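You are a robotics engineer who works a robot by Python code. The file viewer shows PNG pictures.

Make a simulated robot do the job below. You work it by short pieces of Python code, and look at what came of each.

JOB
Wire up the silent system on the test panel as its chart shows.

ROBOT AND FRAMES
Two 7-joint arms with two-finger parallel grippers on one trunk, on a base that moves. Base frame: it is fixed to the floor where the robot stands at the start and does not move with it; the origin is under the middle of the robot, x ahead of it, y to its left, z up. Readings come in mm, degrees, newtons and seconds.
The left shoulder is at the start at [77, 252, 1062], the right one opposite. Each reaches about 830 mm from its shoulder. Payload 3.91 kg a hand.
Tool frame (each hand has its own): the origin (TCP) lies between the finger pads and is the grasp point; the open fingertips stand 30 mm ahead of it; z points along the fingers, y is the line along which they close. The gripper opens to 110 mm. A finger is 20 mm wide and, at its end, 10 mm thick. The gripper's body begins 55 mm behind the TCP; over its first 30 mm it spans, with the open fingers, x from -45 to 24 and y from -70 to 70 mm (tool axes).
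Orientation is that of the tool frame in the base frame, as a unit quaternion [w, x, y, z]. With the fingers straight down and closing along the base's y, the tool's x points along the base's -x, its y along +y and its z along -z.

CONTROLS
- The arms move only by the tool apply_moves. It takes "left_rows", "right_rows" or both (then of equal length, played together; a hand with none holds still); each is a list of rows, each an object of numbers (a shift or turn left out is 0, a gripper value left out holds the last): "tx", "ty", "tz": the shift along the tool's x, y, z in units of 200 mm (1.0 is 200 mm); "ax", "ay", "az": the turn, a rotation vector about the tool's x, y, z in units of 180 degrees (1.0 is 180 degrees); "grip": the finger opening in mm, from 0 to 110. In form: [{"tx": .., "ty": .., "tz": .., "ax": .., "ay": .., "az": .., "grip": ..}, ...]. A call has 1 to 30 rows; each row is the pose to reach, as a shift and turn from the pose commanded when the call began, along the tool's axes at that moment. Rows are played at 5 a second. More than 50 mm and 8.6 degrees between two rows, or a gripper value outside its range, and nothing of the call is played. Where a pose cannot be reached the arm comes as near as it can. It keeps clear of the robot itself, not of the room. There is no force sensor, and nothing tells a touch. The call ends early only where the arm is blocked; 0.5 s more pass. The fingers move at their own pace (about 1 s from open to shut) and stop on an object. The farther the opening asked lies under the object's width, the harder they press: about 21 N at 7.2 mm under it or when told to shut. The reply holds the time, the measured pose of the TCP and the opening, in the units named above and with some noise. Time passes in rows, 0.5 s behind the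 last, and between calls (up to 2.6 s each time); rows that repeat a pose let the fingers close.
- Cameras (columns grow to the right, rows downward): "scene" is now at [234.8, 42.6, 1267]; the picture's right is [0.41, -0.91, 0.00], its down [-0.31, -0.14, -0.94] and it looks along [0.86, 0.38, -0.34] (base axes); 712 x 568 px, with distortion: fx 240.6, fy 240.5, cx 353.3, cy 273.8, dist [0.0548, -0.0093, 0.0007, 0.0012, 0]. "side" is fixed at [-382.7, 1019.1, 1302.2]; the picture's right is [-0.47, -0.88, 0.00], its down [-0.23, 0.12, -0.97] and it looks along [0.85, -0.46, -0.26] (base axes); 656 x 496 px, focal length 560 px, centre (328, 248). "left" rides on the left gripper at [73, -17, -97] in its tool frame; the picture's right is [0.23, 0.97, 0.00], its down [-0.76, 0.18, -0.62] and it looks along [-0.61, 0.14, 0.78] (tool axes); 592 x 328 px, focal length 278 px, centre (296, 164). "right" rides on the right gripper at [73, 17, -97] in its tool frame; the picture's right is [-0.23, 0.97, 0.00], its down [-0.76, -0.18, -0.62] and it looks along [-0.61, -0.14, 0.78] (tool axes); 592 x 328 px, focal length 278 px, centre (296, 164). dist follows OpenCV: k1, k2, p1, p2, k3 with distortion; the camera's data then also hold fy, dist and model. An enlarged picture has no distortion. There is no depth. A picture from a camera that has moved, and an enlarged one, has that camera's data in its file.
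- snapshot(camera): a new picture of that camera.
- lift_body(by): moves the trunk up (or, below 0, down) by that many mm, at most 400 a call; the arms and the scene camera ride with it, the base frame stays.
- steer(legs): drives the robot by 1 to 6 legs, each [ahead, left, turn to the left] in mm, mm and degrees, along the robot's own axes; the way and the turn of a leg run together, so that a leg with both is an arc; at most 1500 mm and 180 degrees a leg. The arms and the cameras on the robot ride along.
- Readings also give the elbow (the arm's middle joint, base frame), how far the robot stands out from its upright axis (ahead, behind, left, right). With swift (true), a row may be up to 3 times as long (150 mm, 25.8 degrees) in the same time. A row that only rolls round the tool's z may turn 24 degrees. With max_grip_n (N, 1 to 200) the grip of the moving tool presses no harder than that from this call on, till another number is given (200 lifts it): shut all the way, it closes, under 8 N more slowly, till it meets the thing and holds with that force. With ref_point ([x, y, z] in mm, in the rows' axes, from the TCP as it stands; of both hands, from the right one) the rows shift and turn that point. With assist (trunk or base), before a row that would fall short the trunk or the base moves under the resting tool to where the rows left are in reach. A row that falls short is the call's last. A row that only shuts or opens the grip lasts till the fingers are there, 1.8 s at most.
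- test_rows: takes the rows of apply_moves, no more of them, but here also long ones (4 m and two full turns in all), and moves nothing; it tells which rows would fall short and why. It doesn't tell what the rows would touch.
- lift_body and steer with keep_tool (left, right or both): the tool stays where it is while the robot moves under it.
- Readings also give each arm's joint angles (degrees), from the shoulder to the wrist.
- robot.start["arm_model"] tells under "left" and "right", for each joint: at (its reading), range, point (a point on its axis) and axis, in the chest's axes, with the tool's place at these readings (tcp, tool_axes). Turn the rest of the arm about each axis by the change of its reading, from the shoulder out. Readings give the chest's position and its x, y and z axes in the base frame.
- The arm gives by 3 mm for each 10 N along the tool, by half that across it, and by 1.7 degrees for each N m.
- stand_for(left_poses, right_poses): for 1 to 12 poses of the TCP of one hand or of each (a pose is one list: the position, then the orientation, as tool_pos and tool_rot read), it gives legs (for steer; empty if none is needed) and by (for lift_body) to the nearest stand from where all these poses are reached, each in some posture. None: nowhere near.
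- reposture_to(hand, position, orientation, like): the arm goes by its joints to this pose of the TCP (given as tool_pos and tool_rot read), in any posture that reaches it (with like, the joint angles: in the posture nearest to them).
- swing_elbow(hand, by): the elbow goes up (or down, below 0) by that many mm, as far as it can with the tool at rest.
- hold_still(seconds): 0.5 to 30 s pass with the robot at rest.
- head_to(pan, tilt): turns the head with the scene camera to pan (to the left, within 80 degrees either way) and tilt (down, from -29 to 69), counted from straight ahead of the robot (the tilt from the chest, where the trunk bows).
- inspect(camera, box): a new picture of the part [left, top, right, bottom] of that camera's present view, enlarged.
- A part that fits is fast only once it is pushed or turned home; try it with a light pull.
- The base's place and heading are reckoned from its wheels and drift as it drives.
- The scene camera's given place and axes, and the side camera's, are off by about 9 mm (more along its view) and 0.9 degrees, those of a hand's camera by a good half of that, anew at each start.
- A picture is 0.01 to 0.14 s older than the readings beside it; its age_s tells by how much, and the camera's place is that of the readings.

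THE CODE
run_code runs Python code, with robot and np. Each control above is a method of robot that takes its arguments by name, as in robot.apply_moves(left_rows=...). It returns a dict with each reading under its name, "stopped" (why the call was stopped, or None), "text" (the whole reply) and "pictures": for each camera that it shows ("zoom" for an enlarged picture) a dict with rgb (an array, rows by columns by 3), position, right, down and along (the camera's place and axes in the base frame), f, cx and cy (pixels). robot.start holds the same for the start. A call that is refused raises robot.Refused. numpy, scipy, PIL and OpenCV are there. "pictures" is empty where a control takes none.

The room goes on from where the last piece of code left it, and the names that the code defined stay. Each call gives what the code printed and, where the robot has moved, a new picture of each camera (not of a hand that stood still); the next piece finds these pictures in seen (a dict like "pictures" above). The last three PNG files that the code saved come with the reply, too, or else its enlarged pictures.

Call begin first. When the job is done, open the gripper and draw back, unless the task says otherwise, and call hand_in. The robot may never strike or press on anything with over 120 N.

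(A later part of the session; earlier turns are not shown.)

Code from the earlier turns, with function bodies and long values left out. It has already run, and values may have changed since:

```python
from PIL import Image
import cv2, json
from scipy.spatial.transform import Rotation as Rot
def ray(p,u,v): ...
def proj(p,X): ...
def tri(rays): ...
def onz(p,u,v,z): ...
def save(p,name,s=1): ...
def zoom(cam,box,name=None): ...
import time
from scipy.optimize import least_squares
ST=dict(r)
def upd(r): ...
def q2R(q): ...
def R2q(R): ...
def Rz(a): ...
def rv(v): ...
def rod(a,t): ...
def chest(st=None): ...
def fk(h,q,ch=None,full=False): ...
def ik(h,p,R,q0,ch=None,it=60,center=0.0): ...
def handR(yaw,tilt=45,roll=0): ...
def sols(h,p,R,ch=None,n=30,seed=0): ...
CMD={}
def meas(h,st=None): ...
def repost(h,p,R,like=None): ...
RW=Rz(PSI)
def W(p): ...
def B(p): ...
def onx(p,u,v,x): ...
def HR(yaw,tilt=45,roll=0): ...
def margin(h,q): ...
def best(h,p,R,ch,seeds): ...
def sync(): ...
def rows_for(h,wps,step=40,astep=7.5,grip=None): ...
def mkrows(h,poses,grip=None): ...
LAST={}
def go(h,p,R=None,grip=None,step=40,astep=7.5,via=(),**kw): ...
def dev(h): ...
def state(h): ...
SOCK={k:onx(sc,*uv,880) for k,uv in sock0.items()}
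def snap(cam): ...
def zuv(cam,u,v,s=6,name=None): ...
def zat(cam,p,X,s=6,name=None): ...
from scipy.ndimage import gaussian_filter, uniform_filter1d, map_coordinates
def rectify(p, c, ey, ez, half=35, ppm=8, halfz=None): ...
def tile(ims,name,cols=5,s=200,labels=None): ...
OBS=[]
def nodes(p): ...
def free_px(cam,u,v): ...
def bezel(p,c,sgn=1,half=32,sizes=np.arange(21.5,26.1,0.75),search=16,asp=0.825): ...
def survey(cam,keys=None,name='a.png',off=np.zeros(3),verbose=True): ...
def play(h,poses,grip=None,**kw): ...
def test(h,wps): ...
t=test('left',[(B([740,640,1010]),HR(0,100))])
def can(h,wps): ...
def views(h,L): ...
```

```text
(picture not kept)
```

```python
go('right',B([660,20,1050]),HR(0,45));upd(robot.hold_still(seconds=0.5))
survey('scene',name=None,verbose=False)
def camR(p): return np.c_[p['right'],p['down'],p['along']]
def adj(p,d):
    R=camR(p);q=dict(p);q['position']=p['position']+R@d[:3];R=R@rv(np.radians(d[3:6]))
    q['right'],q['down'],q['along']=R.T;return q
CS=np.array([[0,1,1],[0,-1,1],[0,-1,-1],[0,1,-1]])*.5
def BA(obs,sv=(0.5,0.1)):
    ks=list(SOCK);vs=sorted({o['view'] for o in obs});cams=['left','right','scene']
    x0=np.r_[np.array([SOCK[k] for k in ks]).ravel(),0,23,19,np.zeros(18),np.zeros(6*len(vs))]
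    def un(x): n=3*len(ks);return x[:n].reshape(-1,3),x[n],x[n+1],x[n+2],x[n+3:n+21].reshape(3,6),x[n+21:].reshape(-1,6)
    def f(x,raw=False):
        S,yaw,w,h,C,V=un(x);r=[];cs=(CS*[0,w,h])@Rz(yaw).T
        for o in obs:
            p=adj(o['p'],C[cams.index(o['cam'])]+V[vs.index(o['view'])])
            X=(S[ks.index(o['k'])]+cs)@RW.T
            d=np.linalg.norm(X[0]-p['position'])
            r.append(((proj(p,X)-o['uv'])*d/p['f']).ravel())
        if raw:return r
        return np.r_[np.concatenate(r)/0.1,(V/([sv[0]]*3+[sv[1]]*3)).ravel(),(C/[6,6,6,.8,.8,.8]).ravel()]
    s=least_squares(f,x0,loss='soft_l1',f_scale=2,max_nfev=25,x_scale=1.0)
    return un(s.x),f(s.x,True),ks,vs,s
t0=time.time()
(S_,yaw_,w_,h_,C_,V_),res,ks,vs,s_=BA(OBS)
print(time.time()-t0,len(OBS))
for k,s in zip(ks,S_):print(k,s)
print(yaw_,w_,h_);print(C_);print(np.c_[vs,V_])
e=np.array([np.sqrt(np.mean(r**2)) for r in res]);print(np.percentile(e,[50,90,100]),[(o['view'],o['k'],round(x,2)) for o,x in zip(OBS,e) if x>0.3])
Image.new('RGB',(8,8)).save('a.png')
```

```text
view 23 scene ['TIN', 'MIN', 'PED', 'MSW', 'HP', 'LT', 'RT', 'KEYS', 'POWER', 'PSU', 'PEDALS', 'MUTE', 'PHONES', 'LEFT', 'RIGHT']
22.894392013549805 157
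TIN [ 866.19  565.68 1025.85]
MOUT [866.36 711.27 950.55]
MIN [866.17 578.23 951.94]
BOUT [865.78 711.16 866.04]
BIN [866.23 578.06 866.41]
PED [ 865.9   451.25 1012.06]
MSW [ 865.63  329.52 1012.85]
HP [ 866.55  204.64 1001.98]
LT [866.58  70.29 972.32]
RT [866.59 -58.98 972.42]
KEYS [866.39 461.53 869.39]
POWER [865.38 207.35 872.5 ]
PSU [865.91  28.7  856.77]
PEDALS [866.3  418.98 869.79]
MUTE [865.91 376.43 870.5 ]
PHONES [865.77 334.02 871.16]
LEFT [865.75 291.9  871.59]
RIGHT [865.64 249.51 872.01]
0.11415724961587138 22.538482030392114 18.564423586247024
[[ 0.1  -0.35  1.06  0.07 -0.01  0.18]
 [ 1.27  0.44 -1.32 -0.65  0.39 -0.01]
 [-0.19  0.07 -0.59  0.46 -0.34  0.4 ]]
[[ 3.    0.    0.07 -0.19  0.01  0.02  0.04]
 [ 4.   -0.07  0.04 -0.32  0.21 -0.22  0.07]
 [ 6.   -0.11 -0.03 -0.02  0.16 -0.15 -0.07]
 [ 7.   -0.18  0.03  0.07 -0.12 -0.38 -0.21]
 [ 8.    0.18  0.02  0.2  -0.27  0.53 -0.02]
 [ 9.    0.16 -0.05  0.38 -0.29  0.51  0.18]
 [10.    0.21 -0.09  0.33  0.12  0.01 -0.06]
 [11.   -0.08 -0.13  0.18  0.22 -0.25 -0.14]
 [12.    0.2   0.    0.31  0.05 -0.09  0.38]
 [13.   -0.28 -0.16 -0.2   0.18 -0.18  0.07]
 [14.    0.31  0.19 -0.05 -0.78 -0.03  0.53]
 [15.    0.04  0.01 -0.07 -0.01 -0.22  0.05]
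 [16.    0.06 -0.   -0.06  0.16 -0.1  -0.11]
 [17.    0.11  0.06 -0.01 -0.1   0.21  0.49]
 [18.    0.19 -0.07 -0.28  0.4   0.16 -0.56]
 [19.    0.08  0.07 -0.14  0.26  0.4  -0.28]
 [20.    0.14 -0.04 -0.25  0.17  0.02 -0.28]
 [21.    0.23  0.15 -0.22 -0.52  0.03  0.41]
 [22.    0.11  0.07 -0.23 -0.21 -0.09 -0.24]
 [23.   -0.12  0.03 -0.27  0.21 -0.08  0.3 ]]
[ 1.01  6.05 13.6 ] [(3, 'MOUT', np.float64(0.7)), (3, 'BIN', np.float64(0.36)), (3, 'PED', np.float64(0.43)), (3, 'MSW', np.float64(0.4)), (4, 'TIN', np.float64(7.79)), (4, 'MOUT', np.float64(10.71)), (4, 'MIN', np.float64(6.51)), (4, 'PED', np.float64(4.86)), (4, 'MSW', np.float64(3.74)), (4, 'HP', np.float64(4.25)), (4, 'LT', np.float64(4.72)), (4, 'RT', np.float64(5.61)), (4, 'KEYS', np.float64(2.64)), (4, 'POWER', np.float64(2.78)), (4, 'PEDALS', np.float64(1.8)), (4, 'MUTE', np.float64(1.06)), (4, 'PHONES', np.float64(0.82)), (4, 'LEFT', np.float64(1.27)), (4, 'RIGHT', np.float64(2.03)), (6, 'TIN', np.float64(12.34)), (6, 'BOUT', np.float64(0.66)), (7, 'MIN', np.float64(1.16)), (7, 'BIN', np.float64(0.37)), (7, 'PEDALS', np.float64(0.4)), (8, 'MOUT', np.float64(1.36)), (8, 'BIN', np.float64(0.56)), (8, 'KEYS', np.float64(0.41)), (8, 'PHONES', np.float64(0.44)), (9, 'MOUT', np.float64(0.42)), (9, 'MIN', np.float64(1.01)), (9, 'BIN', np.float64(0.31)), (9, 'KEYS', np.float64(0.4)), (9, 'MUTE', np.float64(0.57)), (9, 'PHONES', np.float64(1.21)), (10, 'BIN', np.float64(3.94)), (10, 'KEYS', np.float64(1.93)), (10, 'POWER', np.float64(1.36)), (10, 'PEDALS', np.float64(1.28)), (10, 'MUTE', np.float64(0.79)), (10, 'PHONES', np.float64(0.34)), (10, 'LEFT', np.float64(0.3)), (10, 'RIGHT', np.float64(0.8)), (11, 'BOUT', np.float64(0.36)), (11, 'PED', np.float64(1.04)), (12, 'BIN', np.float64(0.67)), (12, 'PED', np.float64(0.33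)), (12, 'HP', np.float64(13.6)), (12, 'LT', np.float64(13.53)), (12, 'KEYS', np.float64(0.36)), (12, 'POWER', np.float64(1.05)), (12, 'PEDALS', np.float64(0.31)), (12, 'MUTE', np.float64(0.47)), (12, 'PHONES', np.float64(0.66)), (13, 'TIN', np.float64(9.16)), (13, 'MOUT', np.float64(0.58)), (13, 'MIN', np.float64(0.42)), (13, 'BOUT', np.float64(0.95)), (13, 'BIN', np.float64(0.45)), (13, 'PED', np.float64(0.5)), (13, 'POWER', np.float64(0.46)), (14, 'HP', np.float64(9.08)), (14, 'LT', np.float64(6.5)), (14, 'RT', np.float64(6.04)), (14, 'KEYS', np.float64(1.03)), (14, 'PSU', np.float64(7.73)), (14, 'PEDALS', np.float64(0.47)), (14, 'MUTE', np.float64(0.76)), (14, 'PHONES', np.float64(1.34)), (15, 'POWER', np.float64(0.55)), (15, 'PSU', np.float64(7.64)), (15, 'RIGHT', np.float64(0.69)), (16, 'POWER', np.float64(1.35)), (16, 'MUTE', np.float64(0.85)), (16, 'PHONES', np.float64(0.49)), (16, 'LEFT', np.float64(0.46)), (16, 'RIGHT', np.float64(0.92)), (17, 'LT', np.float64(5.13)), (17, 'POWER', np.float64(1.46)), (17, 'PHONES', np.float64(1.83)), (17, 'LEFT', np.float64(0.65)), (17, 'RIGHT', np.float64(0.76)), (18, 'KEYS', np.float64(2.29)), (18, 'POWER', np.float64(3.78)), (18, 'PEDALS', np.float64(1.09)), (18, 'MUTE', np.float64(0.46)), (18, 'PHONES', np.float64(0.87)), (18, 'LEFT', np.float64(1.74)), (18, 'RIGHT', np.float64(2.75)), (19, 'MSW', np.float64(6.05)), (19, 'HP', np.float64(7.62)), (19, 'POWER', np.float64(0.4)), (19, 'PSU', np.float64(4.33)), (19, 'RIGHT', np.float64(0.53)), (20, 'PED', np.float64(5.65)), (20, 'MSW', np.float64(3.83)), (20, 'POWER', np.float64(1.96)), (20, 'PHONES', np.float64(0.62)), (20, 'LEFT', np.float64(0.92)), (20, 'RIGHT', np.float64(1.43)), (21, 'MSW', np.float64(5.96)), (21, 'HP', np.float64(6.89)), (21, 'LT', np.float64(4.73)), (21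, 'RT', np.float64(3.44)), (21, 'POWER', np.float64(1.6)), (21, 'PSU', np.float64(5.85)), (21, 'PEDALS', np.float64(2.33)), (21, 'RIGHT', np.float64(1.22)), (22, 'MIN', np.float64(4.32)), (22, 'BIN', np.float64(2.58)), (22, 'PEDALS', np.float64(0.51)), (22, 'MUTE', np.float64(1.04)), (22, 'PHONES', np.float64(1.61)), (22, 'LEFT', np.float64(2.32)), (23, 'TIN', np.float64(7.6)), (23, 'MIN', np.float64(7.82)), (23, 'PED', np.float64(5.67)), (23, 'MSW', np.float64(4.14)), (23, 'HP', np.float64(3.24)), (23, 'LT', np.float64(3.07)), (23, 'RT', np.float64(3.26)), (23, 'KEYS', np.float64(3.7)), (23, 'POWER', np.float64(2.41)), (23, 'PSU', np.float64(5.91)), (23, 'PEDALS', np.float64(2.79)), (23, 'MUTE', np.float64(1.97)), (23, 'PHONES', np.float64(1.43)), (23, 'LEFT', np.float64(1.4)), (23, 'RIGHT', np.float64(1.69))]
at 67 s; pictures: scene, right, side, a.png
```

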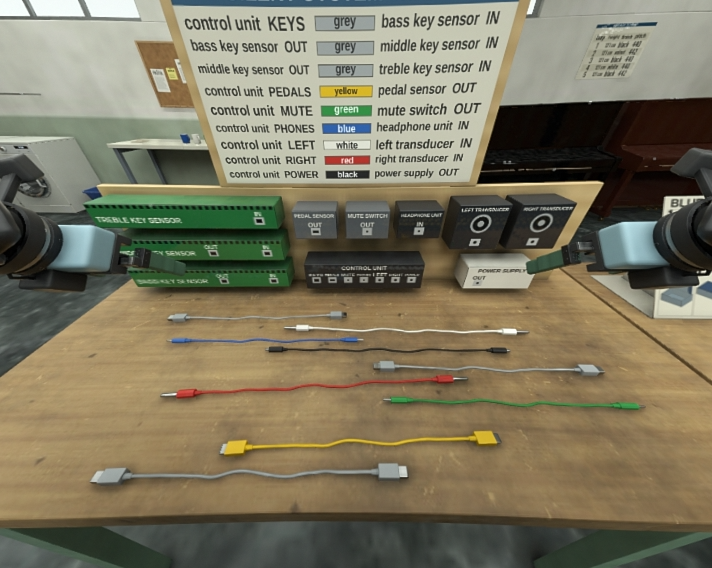

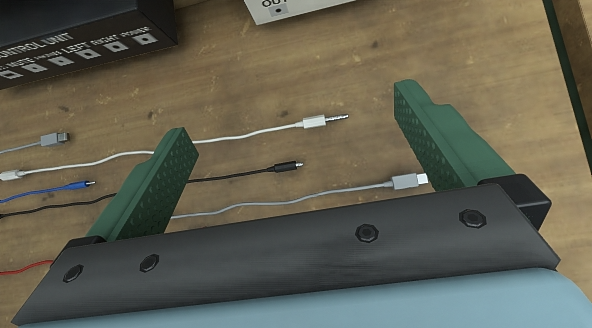

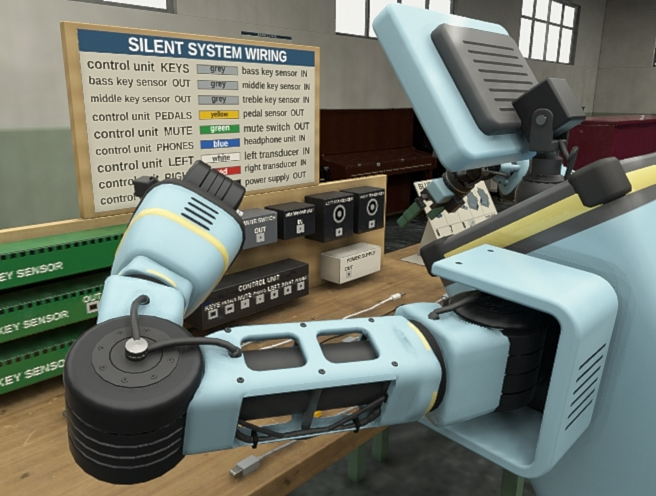

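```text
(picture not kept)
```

```python
def GN(f,x0,it=6,eps=1e-3,rob=None):
    x=np.array(x0,float)
    for k in range(it):
        r=f(x);J=np.array([(f(x+eps*e)-r)/eps for e in np.eye(len(x))]).T
        w=np.ones(len(r)) if (rob is None or k<2) else 1/np.sqrt(np.sqrt(1+(r/rob)**2))
        A=J*w[:,None];H=A.T@A+1e-9*np.eye(len(x));dx=-np.linalg.solve(H,A.T@(r*w));x=x+dx
        if np.abs(dx).max()<1e-3 and k>=2:break
    return x,np.sqrt(np.diag(np.linalg.inv(H)))
def BA(obs,sv=(0.5,0.1)):
    ks=list(SOCK);vs=sorted({o['view'] for o in obs});cams=['left','right','scene']
    x0=np.r_[np.array([SOCK[k] for k in ks]).ravel(),0,23,19,np.zeros(18),np.zeros(6*len(vs))]
    def un(x): n=3*len(ks);return x[:n].reshape(-1,3),x[n],x[n+1],x[n+2],x[n+3:n+21].reshape(3,6),x[n+21:].reshape(-1,6)
    def f(x,raw=False):
        S,yaw,w,h,C,V=un(x);r=[];cs=(CS*[0,w,h])@Rz(yaw).T
        for o in obs:
            p=adj(o['p'],C[cams.index(o['cam'])]+V[vs.index(o['view'])])
            X=(S[ks.index(o['k'])]+cs)@RW.T
            d=np.linalg.norm(B(SOCK[o['k']])-o['p']['position'])
            r.append(((proj(p,X)-o['uv'])*d/p['f']).ravel())
        if raw:return r
        return np.r_[np.concatenate(r)/0.1,(V/([sv[0]]*3+[sv[1]]*3)).ravel(),(C/[6,6,6,.8,.8,.8]).ravel()]
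    x,sd=GN(f,x0,rob=2)
    return un(x),f(x,True),ks,vs,un(sd)
(S_,yaw_,w_,h_,C_,V_),res,ks,vs,sd=BA(OBS)
for k,s in zip(ks,S_):print(k,s)
print(yaw_,w_,h_);print(C_);print(sd[4]);print(np.c_[vs,V_])
e=np.array([np.sqrt(np.mean(r**2)) for r in res]);print(np.percentile(e,[50,90,100]),[(o['view'],o['k'],float(round(x,2))) for o,x in zip(OBS,e) if x>0.3][:15])
```

```text
TIN [ 869.33  575.52 1037.33]
MOUT [870.03 705.33 953.26]
MIN [869.33 575.49 953.42]
BOUT [869.98 705.36 869.3 ]
BIN [869.36 575.5  869.43]
PED [ 868.84  450.59 1011.24]
MSW [ 868.4   330.73 1011.21]
HP [ 867.97  210.74 1011.15]
LT [867.45  75.69 980.99]
RT [866.88 -54.35 980.98]
KEYS [868.84 461.6  871.41]
POWER [867.89 209.74 871.26]
PSU [867.21  35.74 861.12]
PEDALS [868.7  419.66 871.37]
MUTE [868.55 377.64 871.34]
PHONES [868.38 335.62 871.32]
LEFT [868.22 293.81 871.29]
RIGHT [868.04 251.77 871.29]
-0.2496394066234538 22.178450931255014 18.335448479623654
[[ 3.95 -6.26  7.1  -0.08 -0.27  0.62]
 [ 4.1   1.46 -4.9  -0.28  0.08 -0.11]
 [-7.08 -4.29 -8.89  0.51 -0.15  0.3 ]]
[[0.47 0.49 0.65 0.04 0.04 0.06]
 [0.49 0.5  0.66 0.05 0.04 0.06]
 [0.67 0.65 0.87 0.08 0.09 0.08]]
[[ 3.    0.03  0.47 -0.27 -0.08  0.03  0.04]
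 [ 4.   -0.07 -0.06 -0.04  0.    0.   -0.  ]
 [ 6.    0.71 -0.01  0.41  0.04 -0.04 -0.06]
 [ 7.    0.88 -0.12 -0.5   0.05  0.02 -0.07]
 [ 8.    0.97 -0.44 -0.19  0.01 -0.04  0.05]
 [ 9.   -0.11  0.55 -0.43 -0.01  0.02  0.04]
 [10.   -0.4  -0.42  0.38  0.09 -0.04  0.01]
 [11.   -0.37 -0.78  0.01 -0.06 -0.02 -0.03]
 [12.   -0.55  0.44 -0.03 -0.05  0.04  0.01]
 [13.   -0.83  0.19  0.79  0.02  0.03  0.  ]
 [14.    0.84  0.03 -0.05  0.02  0.06 -0.03]
 [15.    0.61 -0.16 -0.23  0.03  0.01 -0.  ]
 [16.    0.24  0.36  0.12 -0.   -0.    0.03]
 [17.    0.79 -0.01  0.66 -0.02  0.04  0.08]
 [18.   -0.13 -1.   -0.91  0.06 -0.06 -0.03]
 [19.   -0.79  0.33 -0.14 -0.01  0.05 -0.03]
 [20.    0.    0.23  0.09  0.05 -0.05  0.1 ]
 [21.   -0.78  0.22 -0.2  -0.06 -0.02 -0.04]
 [22.   -0.81 -0.23  0.58 -0.07 -0.03 -0.07]
 [23.    0.03  0.03 -0.01  0.01 -0.    0.01]]
[0.05 0.08 0.13] []
at 67 s; pictures: none, as the robot has not moved
```

```python
CAL=dict(left=C_[0].copy(),right=C_[1].copy(),scene=C_[2].copy(),side=np.zeros(6))
Sb={k:B(s) for k,s in zip(ks,S_)}
PSI=18.5-0.24;RW=Rz(PSI)
SOCK={k:W(v) for k,v in Sb.items()}
XF=float(np.mean([v[0] for v in SOCK.values()]));print(XF,np.std([v[0] for v in SOCK.values()]))
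for k in SOCK:SOCK[k][0]=XF
print({k:v.round(1).tolist() for k,v in SOCK.items()})
BW,BH=22.18,18.33
OFF=np.zeros(3)
def W(p): return np.array(p,float)@RW-OFF
def B(p): return (np.array(p,float)+OFF)@RW.T
def Wd(v): return np.array(v,float)@RW
def Bd(v): return np.array(v,float)@RW.T
def dev(h):
    p,R=meas(h);pc,Rc=CMD[h]
    return Wd(p-pc),Wd(np.degrees(Rot.from_matrix(R@Rc.T).as_rotvec()))
def towork(p):
    q=dict(p);q['position']=W(p['position'])
    for k in('right','down','along'):q[k]=Wd(p[k])
    return q
def snap(cam): return towork(adj(robot.snapshot(camera=cam)['pictures'][cam],CAL[cam]))
def zoom(cam,box,name=None):
    p=robot.inspect(camera=cam,box=[int(round(x)) for x in box])['pictures']['zoom']
    if name: save(p,name)
    return towork(adj(p,CAL[cam]))
SZ={'scene':(712,568),'side':(656,496),'left':(592,328),'right':(592,328)}
def zuv(cam,u,v,s=6,name=None):
    a,H=SZ[cam];w=a/s/2;hh=H/s/2
    u=np.clip(u,w,a-w);v=np.clip(v,hh,H-hh)
    return zoom(cam,[u-w,v-hh,u+w,v+hh],name)
# from here on all pictures are calibrated and in work coordinates
def WR(yaw,tilt=45,roll=0): return handR(yaw,tilt,roll)
def mW(h):
    p,R=meas(h);return W(p),RW.T@R
def cW(h): return W(CMD[h][0]),RW.T@CMD[h][1]
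def gw(h,p,R=None,via=(),**kw):
    return go(h,B(p),None if R is None else RW@R,via=[(B(a),RW@b) for a,b in via],**kw)
def canw(h,wps): return can(h,[(B(a),RW@b) for a,b in wps])
EY=np.array([0,-1.,0]);EZ=np.array([0,0,1.]);EX=np.array([1.,0,0])
sc=snap('scene')
plug0=dict(g1L=(115,475),g1R=(390,471),yL=(235,446),yR=(485,437),gnL=(400,400),gnR=(628,405),rL=(187,393),rR=(445,379),g2L=(387,366),g2R=(588,369),kL=(277,349),kR=(498,350),bL=(181,341),bR=(349,340),wL=(304,328),wR=(510,331),g3L=(179,317),g3R=(336,315))
PL={k:onz(sc,*uv,829) for k,uv in plug0.items()}
print({k:v.round(0).tolist() for k,v in PL.items()})
p=PL['g3R']+[-25,20,110]
if canw('left',[(p,WR(-90))]): gw('left',p,WR(-90),via=[([700,560,1000],WR(-45))],grip=50);state('left')
pl=snap('left');z1=zat('left',pl,PL['g3R'],3,'a.png')
```

```text
866.9939417646605 0.06576028280924885
{'TIN': [867.0, 579.2, 1037.3], 'MOUT': [867.0, 709.0, 953.3], 'MIN': [867.0, 579.1, 953.4], 'BOUT': [867.0, 709.0, 869.3], 'BIN': [867.0, 579.1, 869.4], 'PED': [867.0, 454.2, 1011.2], 'MSW': [867.0, 334.4, 1011.2], 'HP': [867.0, 214.4, 1011.1], 'LT': [867.0, 79.3, 981.0], 'RT': [867.0, -50.7, 981.0], 'KEYS': [867.0, 465.2, 871.4], 'POWER': [867.0, 213.4, 871.3], 'PSU': [867.0, 39.4, 861.1], 'PEDALS': [867.0, 423.3, 871.4], 'MUTE': [867.0, 381.3, 871.3], 'PHONES': [867.0, 339.3, 871.3], 'LEFT': [867.0, 297.4, 871.3], 'RIGHT': [867.0, 255.4, 871.3]}
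{'g1L': [477.0, 691.0, 829.0], 'g1R': [476.0, 316.0, 829.0], 'yL': [507.0, 543.0, 829.0], 'yR': [520.0, 167.0, 829.0], 'gnL': [572.0, 286.0, 829.0], 'gnR': [574.0, -86.0, 829.0], 'rL': [588.0, 660.0, 829.0], 'rR': [612.0, 197.0, 829.0], 'g2L': [638.0, 301.0, 829.0], 'g2R': [639.0, -75.0, 829.0], 'kL': [679.0, 528.0, 829.0], 'kR': [679.0, 68.0, 829.0], 'bL': [704.0, 740.0, 829.0], 'bR': [702.0, 377.0, 829.0], 'wL': [737.0, 481.0, 829.0], 'wR': [730.0, 17.0, 829.0], 'g3L': [777.0, 787.0, 829.0], 'g3R': [779.0, 410.0, 829.0]}
left W [754.5 430.3 937. ] dev [ 0.6  0.4 -2. ] [-0.26  0.08 -0.32] g 50.5 q [113  26 -70  67 -68  73 -54] elb [ 499.  728. 1019.] chest z 1071.0 t 70.4
at 70 s; pictures: scene, left, side, a.png
```

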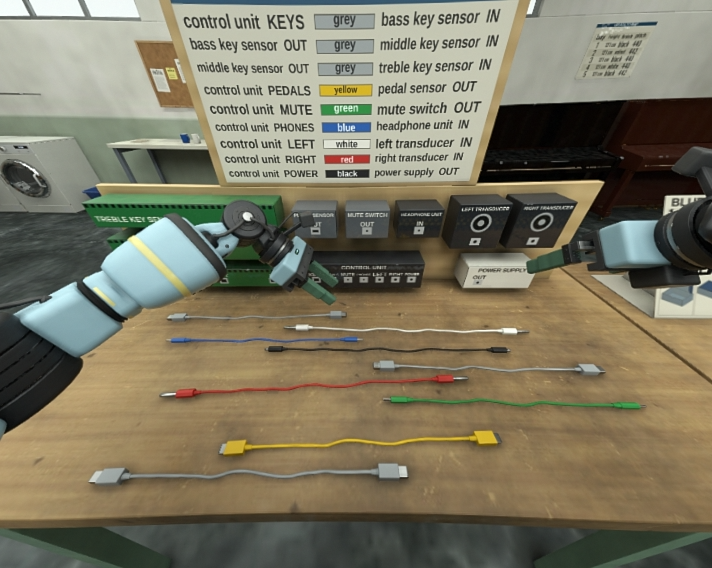

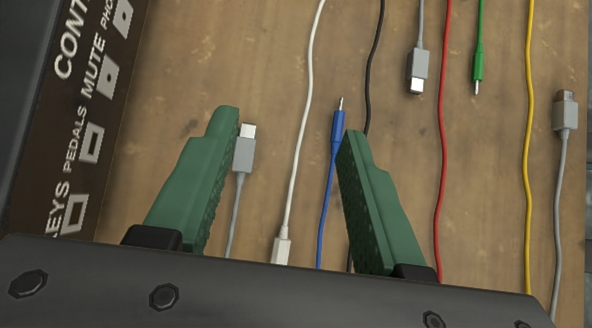

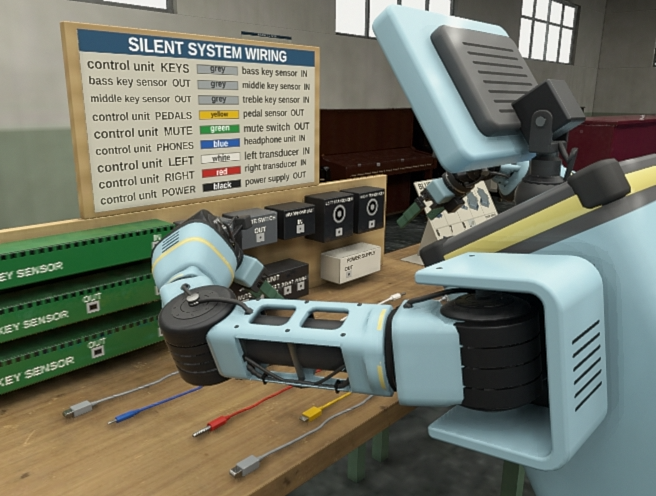

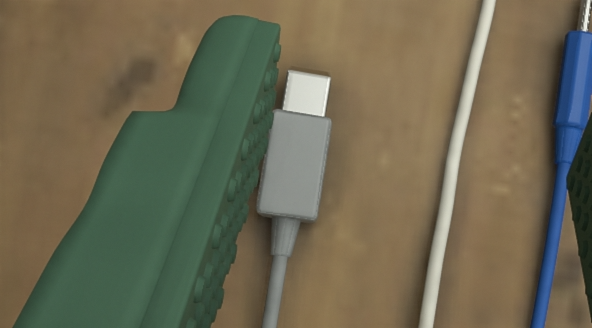

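```python
upd(robot.hold_still(seconds=0.5))
pl=snap('left');vA=zat('left',pl,PL['g3R'],5);tA=zat('left',pl,[690,340,821],2);fA=pl
gw('left',[720,490,900],WR(-90),grip=80);upd(robot.hold_still(seconds=0.5));state('left')
pl=snap('left');vB=zat('left',pl,PL['g3R'],5);tB=zat('left',pl,[690,340,821],2);fB=pl
sc=snap('scene');vS=zat('scene',sc,PL['g3R'],6);tS=zat('scene',sc,[690,340,821],4)
def hp(im):
    g=im.astype(float).mean(2);return gaussian_filter(g,1.5)-gaussian_filter(g,10)
def sweep(p1,p2,c,half=20):
    out=[]
    for z in np.arange(810,832,0.5):
        cc=np.array([c[0],c[1],z]);a=hp(rectify(p1,cc,EY,EX,half,3)[0]);b=hp(rectify(p2,cc,EY,EX,half,3)[0])
        out.append((np.corrcoef(a.ravel(),b.ravel())[0,1],z))
    return max(out)
for c in ([770,350],[800,330],[760,320]):
    print(c,sweep(fA,fB,c),sweep(fA,tS,c),sweep(fB,tS,c))
save(vA,'a.png',1.5);save(vB,'b.png',1.5);save(vS['rgb'][200:380,230:480],'c.png',3)
```

```text
left W [719.9 488.7 899.7] dev [-0.1 -1.3 -0.3] [-0.11  0.3  -0.14] g 80.4 q [107  38 -69  80 -68  71 -55] elb [465. 789. 995.] chest z 1070.9 t 72.2
[770, 350] (np.float64(0.23754988802945698), np.float64(831.5)) (np.float64(0.8470775009352831), np.float64(821.0)) (np.float64(0.3948081587476192), np.float64(819.0))
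[800, 330] (np.float64(-0.18047949448244727), np.float64(831.0)) (np.float64(0.8643781164069233), np.float64(821.0)) (np.float64(0.29504799100358625), np.float64(814.0))
[760, 320] (np.float64(-0.1316811531225033), np.float64(831.5)) (np.float64(0.46298331841457896), np.float64(815.5)) (np.float64(0.9216246078975688), np.float64(821.5))
at 72 s; pictures: scene, left, side, a.png, b.png, c.png
```

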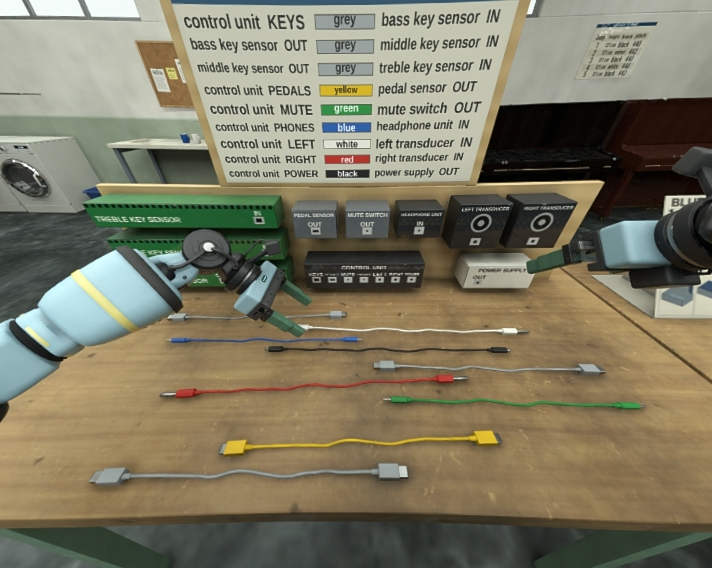

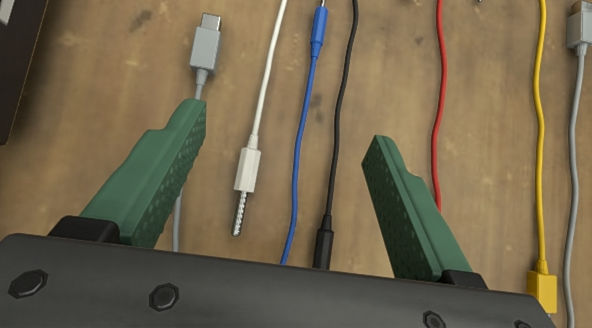

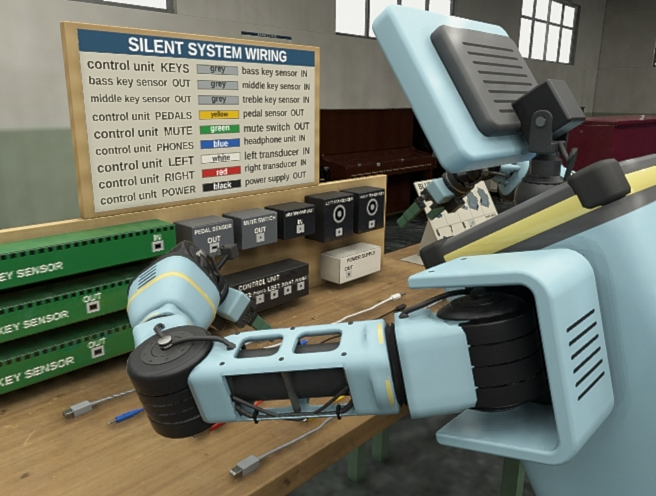

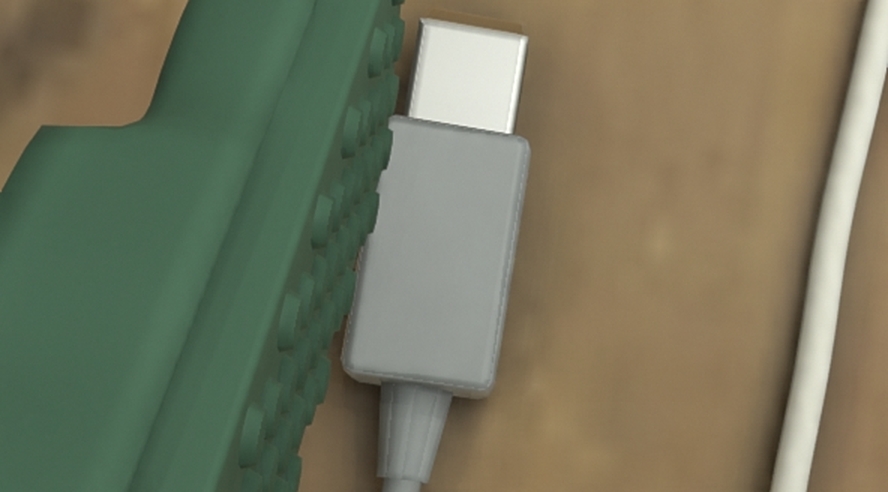

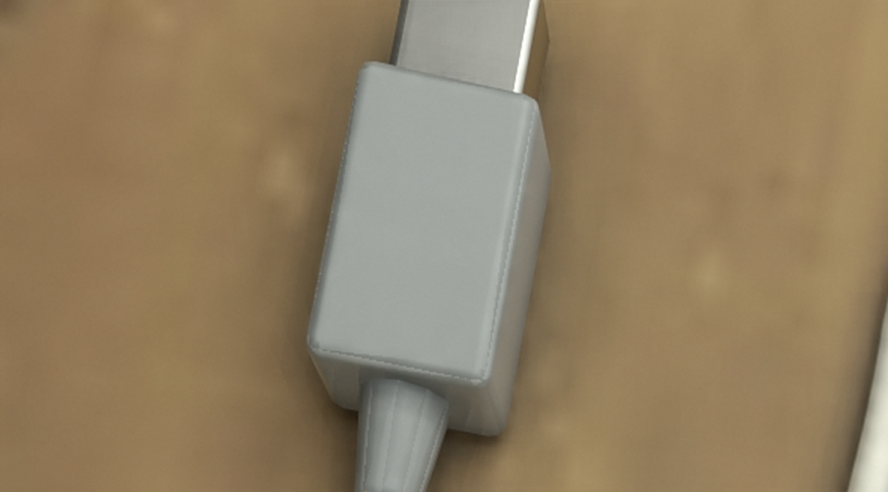

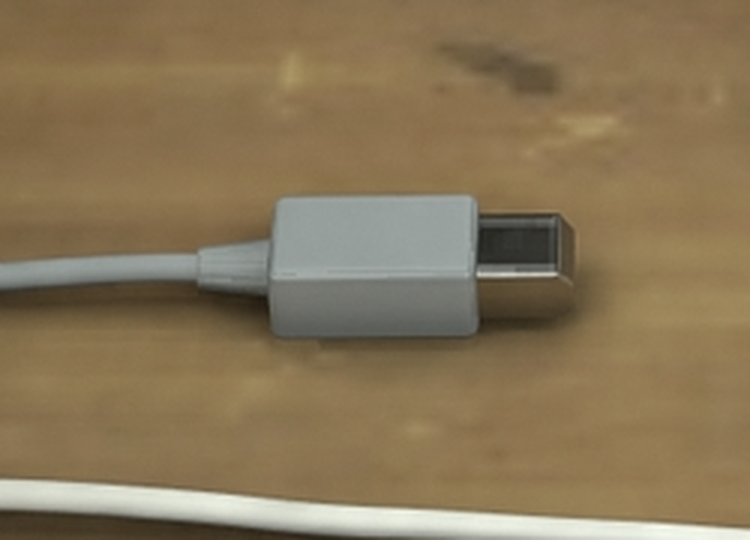

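```python
ZT=821.2
def boxv(x0,x1,w,h,r=0.0):
    V=[]
    for sx,x in((-1,x0),(1,x1)):
        for sy in(-1,1):
            for sz in(-1,1):
                c=np.array([x-sx*r,sy*(w/2-r),sz*(h/2-r)])
                for d in([1,0,0],[0,1,0],[0,0,1],[.707,.707,0],[0,.707,.707],[.707,0,.707]) if r>0 else ([0,0,0],):
                    V.append(c+r*np.array(d)*[sx,sy,sz])
    return np.array(V)
def cylv(prof,n=24,ph=0):
    a=np.arange(n)*2*np.pi/n+ph
    return np.concatenate([np.c_[np.full(n,x),r*np.cos(a),r*np.sin(a)] for x,r in prof])
def model(d):
    if d['t']=='box':
        return [boxv(-d['L'],0,d['w'],d['h'],1.0),boxv(-1.5,d['Ls'],d['ws'],d['hs'],0.9),cylv([(-d['L']+1,3.6),(-d['L']-10,2.5)],12)]
    r=d['ws']/2
    return [cylv([(-d['L'],d['w']/2-.4),(-d['L']+.5,d['w']/2),(-.5,d['w']/2),(0,d['w']/2-.4)],d.get('n',24),d.get('ph',0)),cylv([(-1,r),(d['Ls']-d.get('ch',1),r),(d['Ls'],r*.55)],16),cylv([(-d['L']+1,3.6),(-d['L']-10,2.5)],12)]
def fingermask(p,thr=0):
    a=p['rgb'].astype(float);r,g,b=a[...,0],a[...,1],a[...,2]
    m=(g>r*1.22)&(g>b*1.05)&(b>r*0.93)&(r>0.5*g)
    m=cv2.morphologyEx(m.astype(np.uint8),cv2.MORPH_OPEN,np.ones((5,5),np.uint8))
    return cv2.dilate(m,np.ones((9,9),np.uint8))>0
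def sil(p,parts,t,R,sp=5,use=(0,1)):
    U=[proj(p,V@R.T+t) for V in parts];Hs=[cv2.convexHull(u.astype(np.float32),returnPoints=False)[:,0] for u in U]
    polys=[u[h].astype(np.float32) for u,h in zip(U,Hs)];out=[]
    for k in use:
        u=U[k];h=Hs[k];c=u.mean(0)
        for i,j in zip(h,np.roll(h,-1)):
            e=u[j]-u[i];l=np.linalg.norm(e)
            if l<sp*0.6:continue
            n=np.array([e[1],-e[0]])/l
            if n@(u[i]-c)<0:n=-n
            m=max(1,int(l/sp))
            for s in (np.arange(m)+.5)/m:
                q=u[i]+e*s
                if any(cv2.pointPolygonTest(polys[o],(float(q[0]),float(q[1])),True)>-3 for o in range(len(U)) if o!=k):continue
                out.append((k,i,j,s,q[0],q[1],n[0],n[1]))
    return np.array(out),polys
def prep(p,green=False):
    if '_g' not in p:
        a=p['rgb'].astype(np.float32);lab=cv2.cvtColor(a/255,cv2.COLOR_RGB2Lab)*np.array([0.6,1.5,1.5],np.float32)
        p['_g']=gaussian_filter(lab,(1.0,1.0,0));p['_m']=fingermask(p)
    return p
def edges(p,S,rng):
    prep(p);T=np.arange(-rng-1,rng+1.01,0.5);q=S[:,4:6];n=S[:,6:8];tg=np.c_[-n[:,1],n[:,0]]
    P=0
    for o in(-1.5,0,1.5):
        xy=q[:,None]+n[:,None]*T[None,:,None]+tg[:,None]*o-0.5
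        P=P+np.stack([map_coordinates(p['_g'][...,c],[xy[...,1],xy[...,0]],order=1,mode='nearest') for c in range(3)],-1)/3
    G=np.linalg.norm(P[:,4:]-P[:,:-4],axis=-1);T=T[2:-2]
    Gw=G*np.exp(-0.5*(T/(rng*0.9))**2)
    i=Gw.argmax(1);d=T[i];g=G[np.arange(len(i)),i];H,Wd_=p['rgb'].shape[:2]
    e=q+n*d[:,None];ok=(q[:,0]>3)&(q[:,0]<Wd_-4)&(q[:,1]>3)&(q[:,1]<H-4)&(g>1.5)&(i>0)&(i<len(T)-1)
    for z in(q,e):
        zz=np.clip(z.astype(int),0,[Wd_-1,H-1]);ok&=~p['_m'][zz[:,1],zz[:,0]]
    return d,ok
def fitsil(views,fun,x0,prior,rngs=(2.0,1.2,0.7,0.45,0.35),sig=0.3):
    # fun(x)->(parts,[(t,R) per view]); rngs in mm
    x=np.array(x0,float);x0=x.copy();prior=np.array(prior,float)
    for rg in rngs:
        parts,poses=fun(x);D=[]
        for p,(t,R) in zip(views,poses):
            k=p['f']/((t-p['position'])@p['along'])
            S,_=sil(p,parts,t,R,sp=max(3,0.6*k));d,ok=edges(p,S,max(2.5,rg*k));S=S[ok];D.append((S,S[:,4:6]+S[:,6:8]*d[ok,None],k))
        def f(x):
            parts,poses=fun(x);r=[];off=np.cumsum([0]+[len(v) for v in parts]);A=np.concatenate(parts)
            for p,(t,R),(S,e,k) in zip(views,poses,D):
                U=proj(p,A@R.T+t);o=off[S[:,0].astype(int)]
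                q=U[o+S[:,1].astype(int)]*(1-S[:,3:4])+U[o+S[:,2].astype(int)]*S[:,3:4]
                r.append(((q-e)*S[:,6:8]).sum(1)/k/sig)
            return np.r_[np.concatenate(r),(x-x0)/prior]
        x,sd=GN(f,x,it=5,rob=0.5)
    r=f(x)[:-len(x)]*sig
    return x,sd,(len(r),float(np.median(np.abs(r))) if len(r) else 9)
def overlay(p,parts,t,R,s=1,crop=None,extra=()):
    im=cv2.resize(p['rgb'],None,fx=s,fy=s,interpolation=cv2.INTER_CUBIC);S,polys=sil(p,parts,t,R,sp=7/s,use=(0,1))
    for q in S[:,4:6]: cv2.circle(im,(int(q[0]*s),int(q[1]*s)),1,(255,0,255),-1)
    for X,col in extra:
        for q in proj(p,np.atleast_2d(X)): cv2.circle(im,(int(q[0]*s),int(q[1]*s)),1,col,-1)
    if crop:
        c=proj(p,t-R[:,0]*5)*s;w,h=crop;x=int(np.clip(c[0]-w/2,0,max(0,im.shape[1]-w)));y=int(np.clip(c[1]-h/2,0,max(0,im.shape[0]-h)))
        o=np.zeros((h,w,3),np.uint8);c=im[y:y+h,x:x+w];o[:c.shape[0],:c.shape[1]]=c;im=o
    return im
def PR(yaw,pitch=0,roll=0): return Rot.from_euler('ZYX',[yaw,-pitch,roll],degrees=True).as_matrix()
for a,b,c in [((529,139),(538,100),(478,275)),((495,390),(490,384),(272,277)),((341,365),(308,348),(275,197)),((388,116),(362,62),(476,195))]:
    print(tri([ray(vA,a[0]/1.5,a[1]/1.5),ray(vB,b[0]/1.5,b[1]/1.5),ray(vS,230+c[0]/3,200+c[1]/3)]))
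print(tri([ray(vA,528/1.5,35/1.5),ray(vS,230+560/3,200+277/3)]),tri([ray(vA,419/1.5,17/1.5),ray(vS,230+560/3,200+213/3)]))
```

```text
(array([772.15, 396.34, 832.98]), [1.002000587251165, 0.2996007216974607, 0.850041741915573])
(array([771.26, 423.73, 833.69]), [0.8905323519821108, 0.380565343411002, 0.783204195474289])
(array([787.04, 424.07, 833.56]), [0.4177207136189727, 0.28825781409879575, 0.24837305950779065])
(array([787.18, 396.96, 833.58]), [0.8199084779276422, 0.5301108619838786, 0.5512714332171786])
(array([773.88, 385.09, 830.88]), [0.4828134768656163, 0.48281347686560433]) (array([785.62, 385.43, 831.42]), [0.5142024165400719, 0.5142024165401896])
at 72 s; pictures: none, as the robot has not moved
```

```python
def fun(x):
    d=dict(t='box',L=x[4],w=x[5],h=x[6],Ls=x[7],ws=x[8],hs=x[9]);R=PR(x[3])
    return model(d),[(x[:3]+(x[10+3*i:13+3*i]),R) for i in range(3)]
x0=[779.7,396.3,827.6,-88.5,28,16,12.8,12,12,8]+[0]*9
x,sd,q=fitsil([vA,vB,vS],fun,x0,[2,2,1,3,1,1,1,1,1,1]+[.4]*9,rngs=(1.2,.8,.6,.4,.3))
print(x,sd,q)
parts,poses=fun(x)
tile([overlay(p,parts,*ps,s=s,crop=(400,500)) for p,ps,s in zip([vA,vB,vS],poses,[1.3,1.3,3])],'a.png',3,400)
```

```text
[779.67 396.63 827.62 -89.48  27.51  15.91  12.52  11.14  10.98   9.34  -0.32   0.18  -0.39   0.24   0.08   0.49   0.02  -0.45  -0.01] [0.37 0.35 0.52 0.1  0.15 0.08 0.15 0.15 0.1  0.25 0.36 0.3  0.5  0.33 0.31 0.48 0.37 0.34 0.35] (330, 0.019269583730541023)
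at 72 s; pictures: a.png
```

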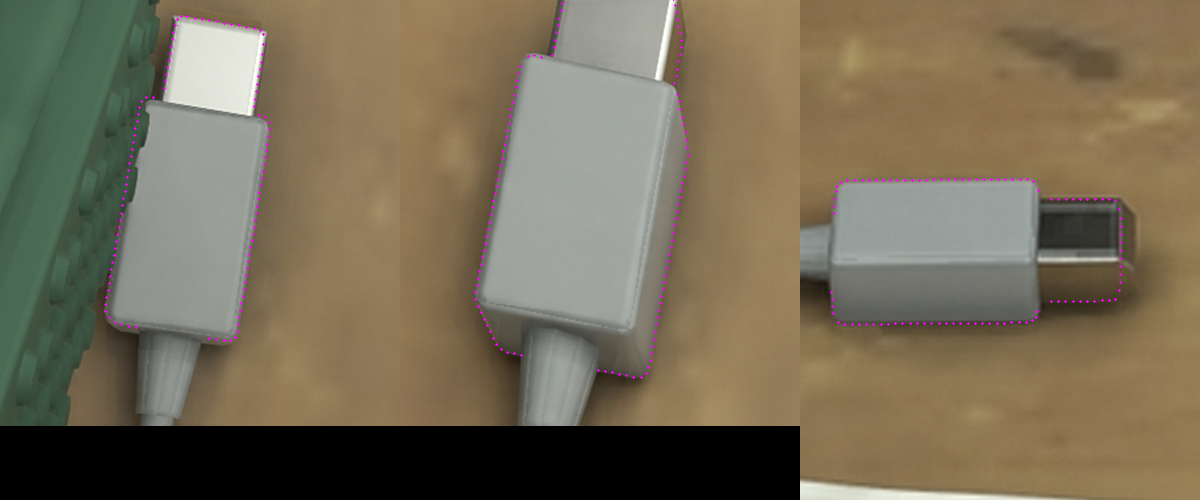

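```python
DIM={'g':dict(t='box',L=27.5,w=16,h=12.6,Ls=13,ws=12,hs=8)}
def model(d):
    boot=cylv([(-d['L']+1,3.6),(-d['L']-10,2.5)],12)
    if d['t']=='box':
        sh=np.r_[boxv(-1.5,d['Ls']-1.8,d['ws'],d['hs'],0.5),boxv(d['Ls']-.1,d['Ls'],d['ws']-2,d['hs']-2)]
        return [boxv(-d['L'],0,d['w'],d['h'],1.0),sh,boot]
    r=d['ws']/2
    return [cylv([(-d['L'],d['w']/2-.4),(-d['L']+.5,d['w']/2),(-.5,d['w']/2),(0,d['w']/2-.4)],d.get('n',24),d.get('ph',0)),cylv([(-1,r),(d['Ls']-d.get('ch',1),r),(d['Ls'],r*.55)],16),boot]
def grid(im,ppm,step=5,col=(255,255,0)):
    im=im.copy();H,Wd_=im.shape[:2]
    for a in np.arange(-20,21)*step*ppm:
        for b in np.arange(-20,21)*step*ppm:
            cv2.circle(im,(int(Wd_/2+a),int(H/2+b)),2 if (a==0 or b==0) else 1,col,-1)
    return im
p,R=mW('left');g=ST['left_grip_width']
sc=snap('scene');c=p+R@[0,g/2,15];z=zat('scene',sc,c,6)
im,_=rectify(z,p+R@[0,g/2+5,0],R[:,2],R[:,0],50,8,30);save(grid(im,8,10),'a.png')
ims=[];lab=[]
for k in['KEYS','PEDALS','MUTE','PHONES','LEFT','POWER','PSU','PED']:
    z=zat('scene',sc,SOCK[k],6);ims.append(grid(rectify(z,SOCK[k],EY,EZ,13,16)[0],16,5));lab.append(k)
tile(ims,'b.png',4,260,lab)
pl=snap('left');ims=[]
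for s in(-1,1):
    z=zat('left',pl,p+R@[0,s*g/2,12],2.2);ims.append(grid(rectify(z,p+R@[0,s*g/2,0],R[:,2],R[:,0],50,8,30)[0],8,10))
tile(ims,'c.png',2,560)
```

```text
at 72 s; pictures: a.png, b.png, c.png
```

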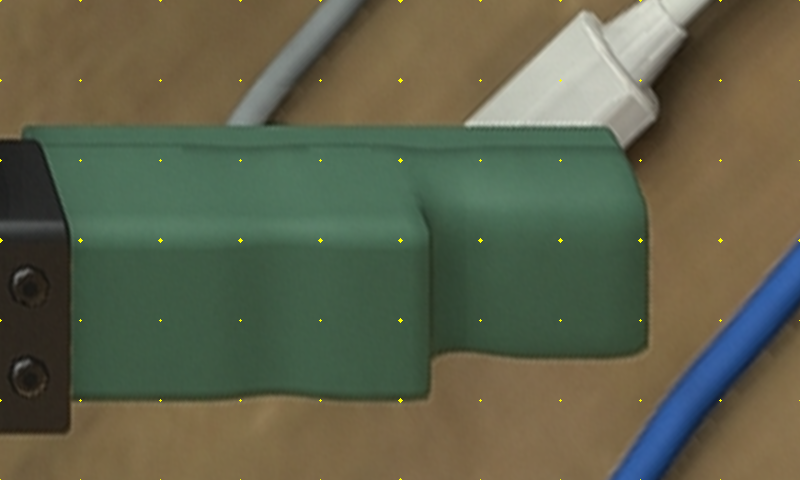

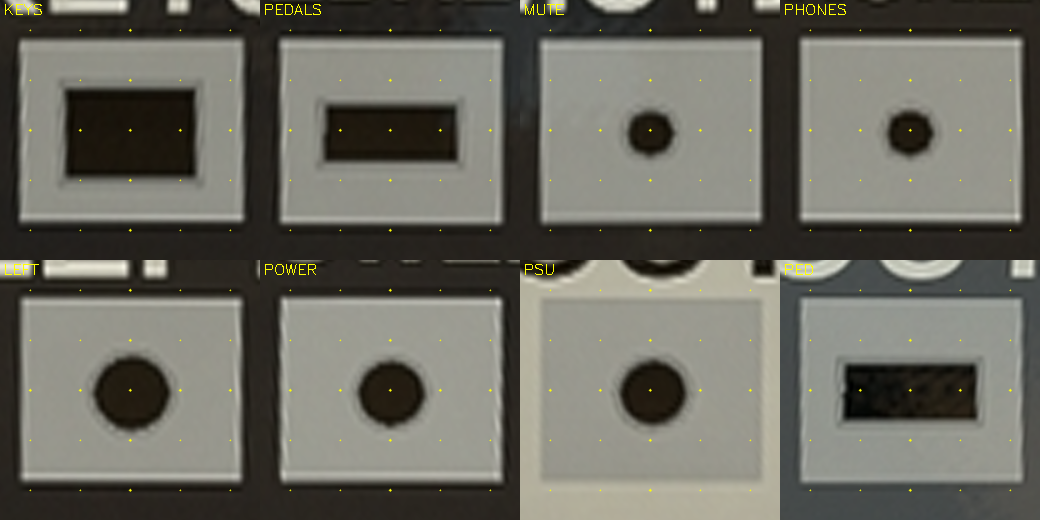

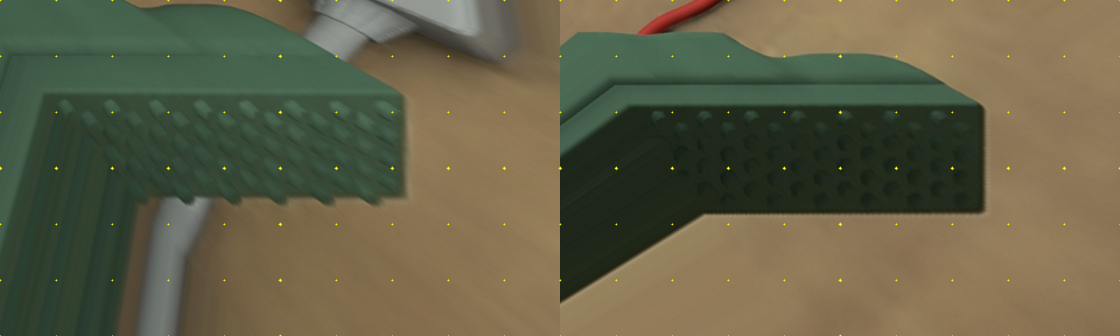

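```python
def hold(s=0.5): return upd(robot.hold_still(seconds=s))
def settle(h,p,R,n=2,tol=0.35,grip=None):
    for i in range(n):
        pm,Rm=mW(h);e=p-pm;er=Rot.from_matrix(R@Rm.T).as_rotvec()
        if np.linalg.norm(e)<tol and np.degrees(np.linalg.norm(er))<0.25:break
        if np.linalg.norm(e)>6: print('settle: large error',e);break
        pc,Rc=cW(h);gw(h,pc+e,rv(er)@Rc,grip=grip)
TILT=45
def grasp_pose(t,yaw,d,clear=0.8,front=32.5,tilt=None):
    tilt=tilt or TILT;a=np.radians(tilt)
    low=30*np.cos(a)+10*np.sin(a);fw=30*np.sin(a)+10*np.cos(a)
    p=np.array(t,float)-Rz(yaw)@[fw+front-28.3,0,0];p[2]=ZT+low+clear
    return p,WR(yaw,tilt)
def locate(cam,t0,yaw0,d,s=None,rngs=(3,2,1.2,.7,.45,.35),name='a.png',free=False):
    p=snap(cam);t0=np.array(t0,float);t0[2]=ZT+d['h']/2;c=t0-Rz(yaw0)@[7,0,0]
    dist=np.linalg.norm(c-p['position']);z=zat(cam,p,c,s or float(np.clip(dist/55,2,6)));parts=model(d)
    fun=lambda x:(parts,[(x[:3],PR(x[3],x[4],x[5]))])
    x,sd,q=fitsil([z],fun,[*t0,yaw0,0,0],[5,5,3 if free else .01,10,3 if free else .01,5 if free else .01],rngs=rngs)
    print('plug',x.round(1),q)
    im=overlay(z,parts,*fun(x)[1][0],s=1.5 if cam!='scene' else 2,crop=(500,480))
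    if name:save(im,name)
    return x[:3],x[3],im
d=DIM['g'];t=np.array([779.7,396.6,827.5]);yaw=-89.5
p,R=grasp_pose(t,yaw,d)
gw('left',p+[0,0,35],R,via=[(p+[-15,0,50],R)],grip=36);settle('left',p+[0,0,35],R);state('left')
t,yaw,_=locate('left',t,yaw,d)
```

```text
left W [781.  427.1 885.8] dev [ 1.8 -1.5 -0.5] [0.2  0.27 0.16] g 36.1 q [109  21 -70  57 -70  72 -61] elb [ 505.  705. 1000.] chest z 1070.9 t 74.2
plug [779.1 397.7 827.5 -89.2   0.   -0. ] (145, 0.2165219579176018)
at 74 s; pictures: scene, left, side, a.png
```

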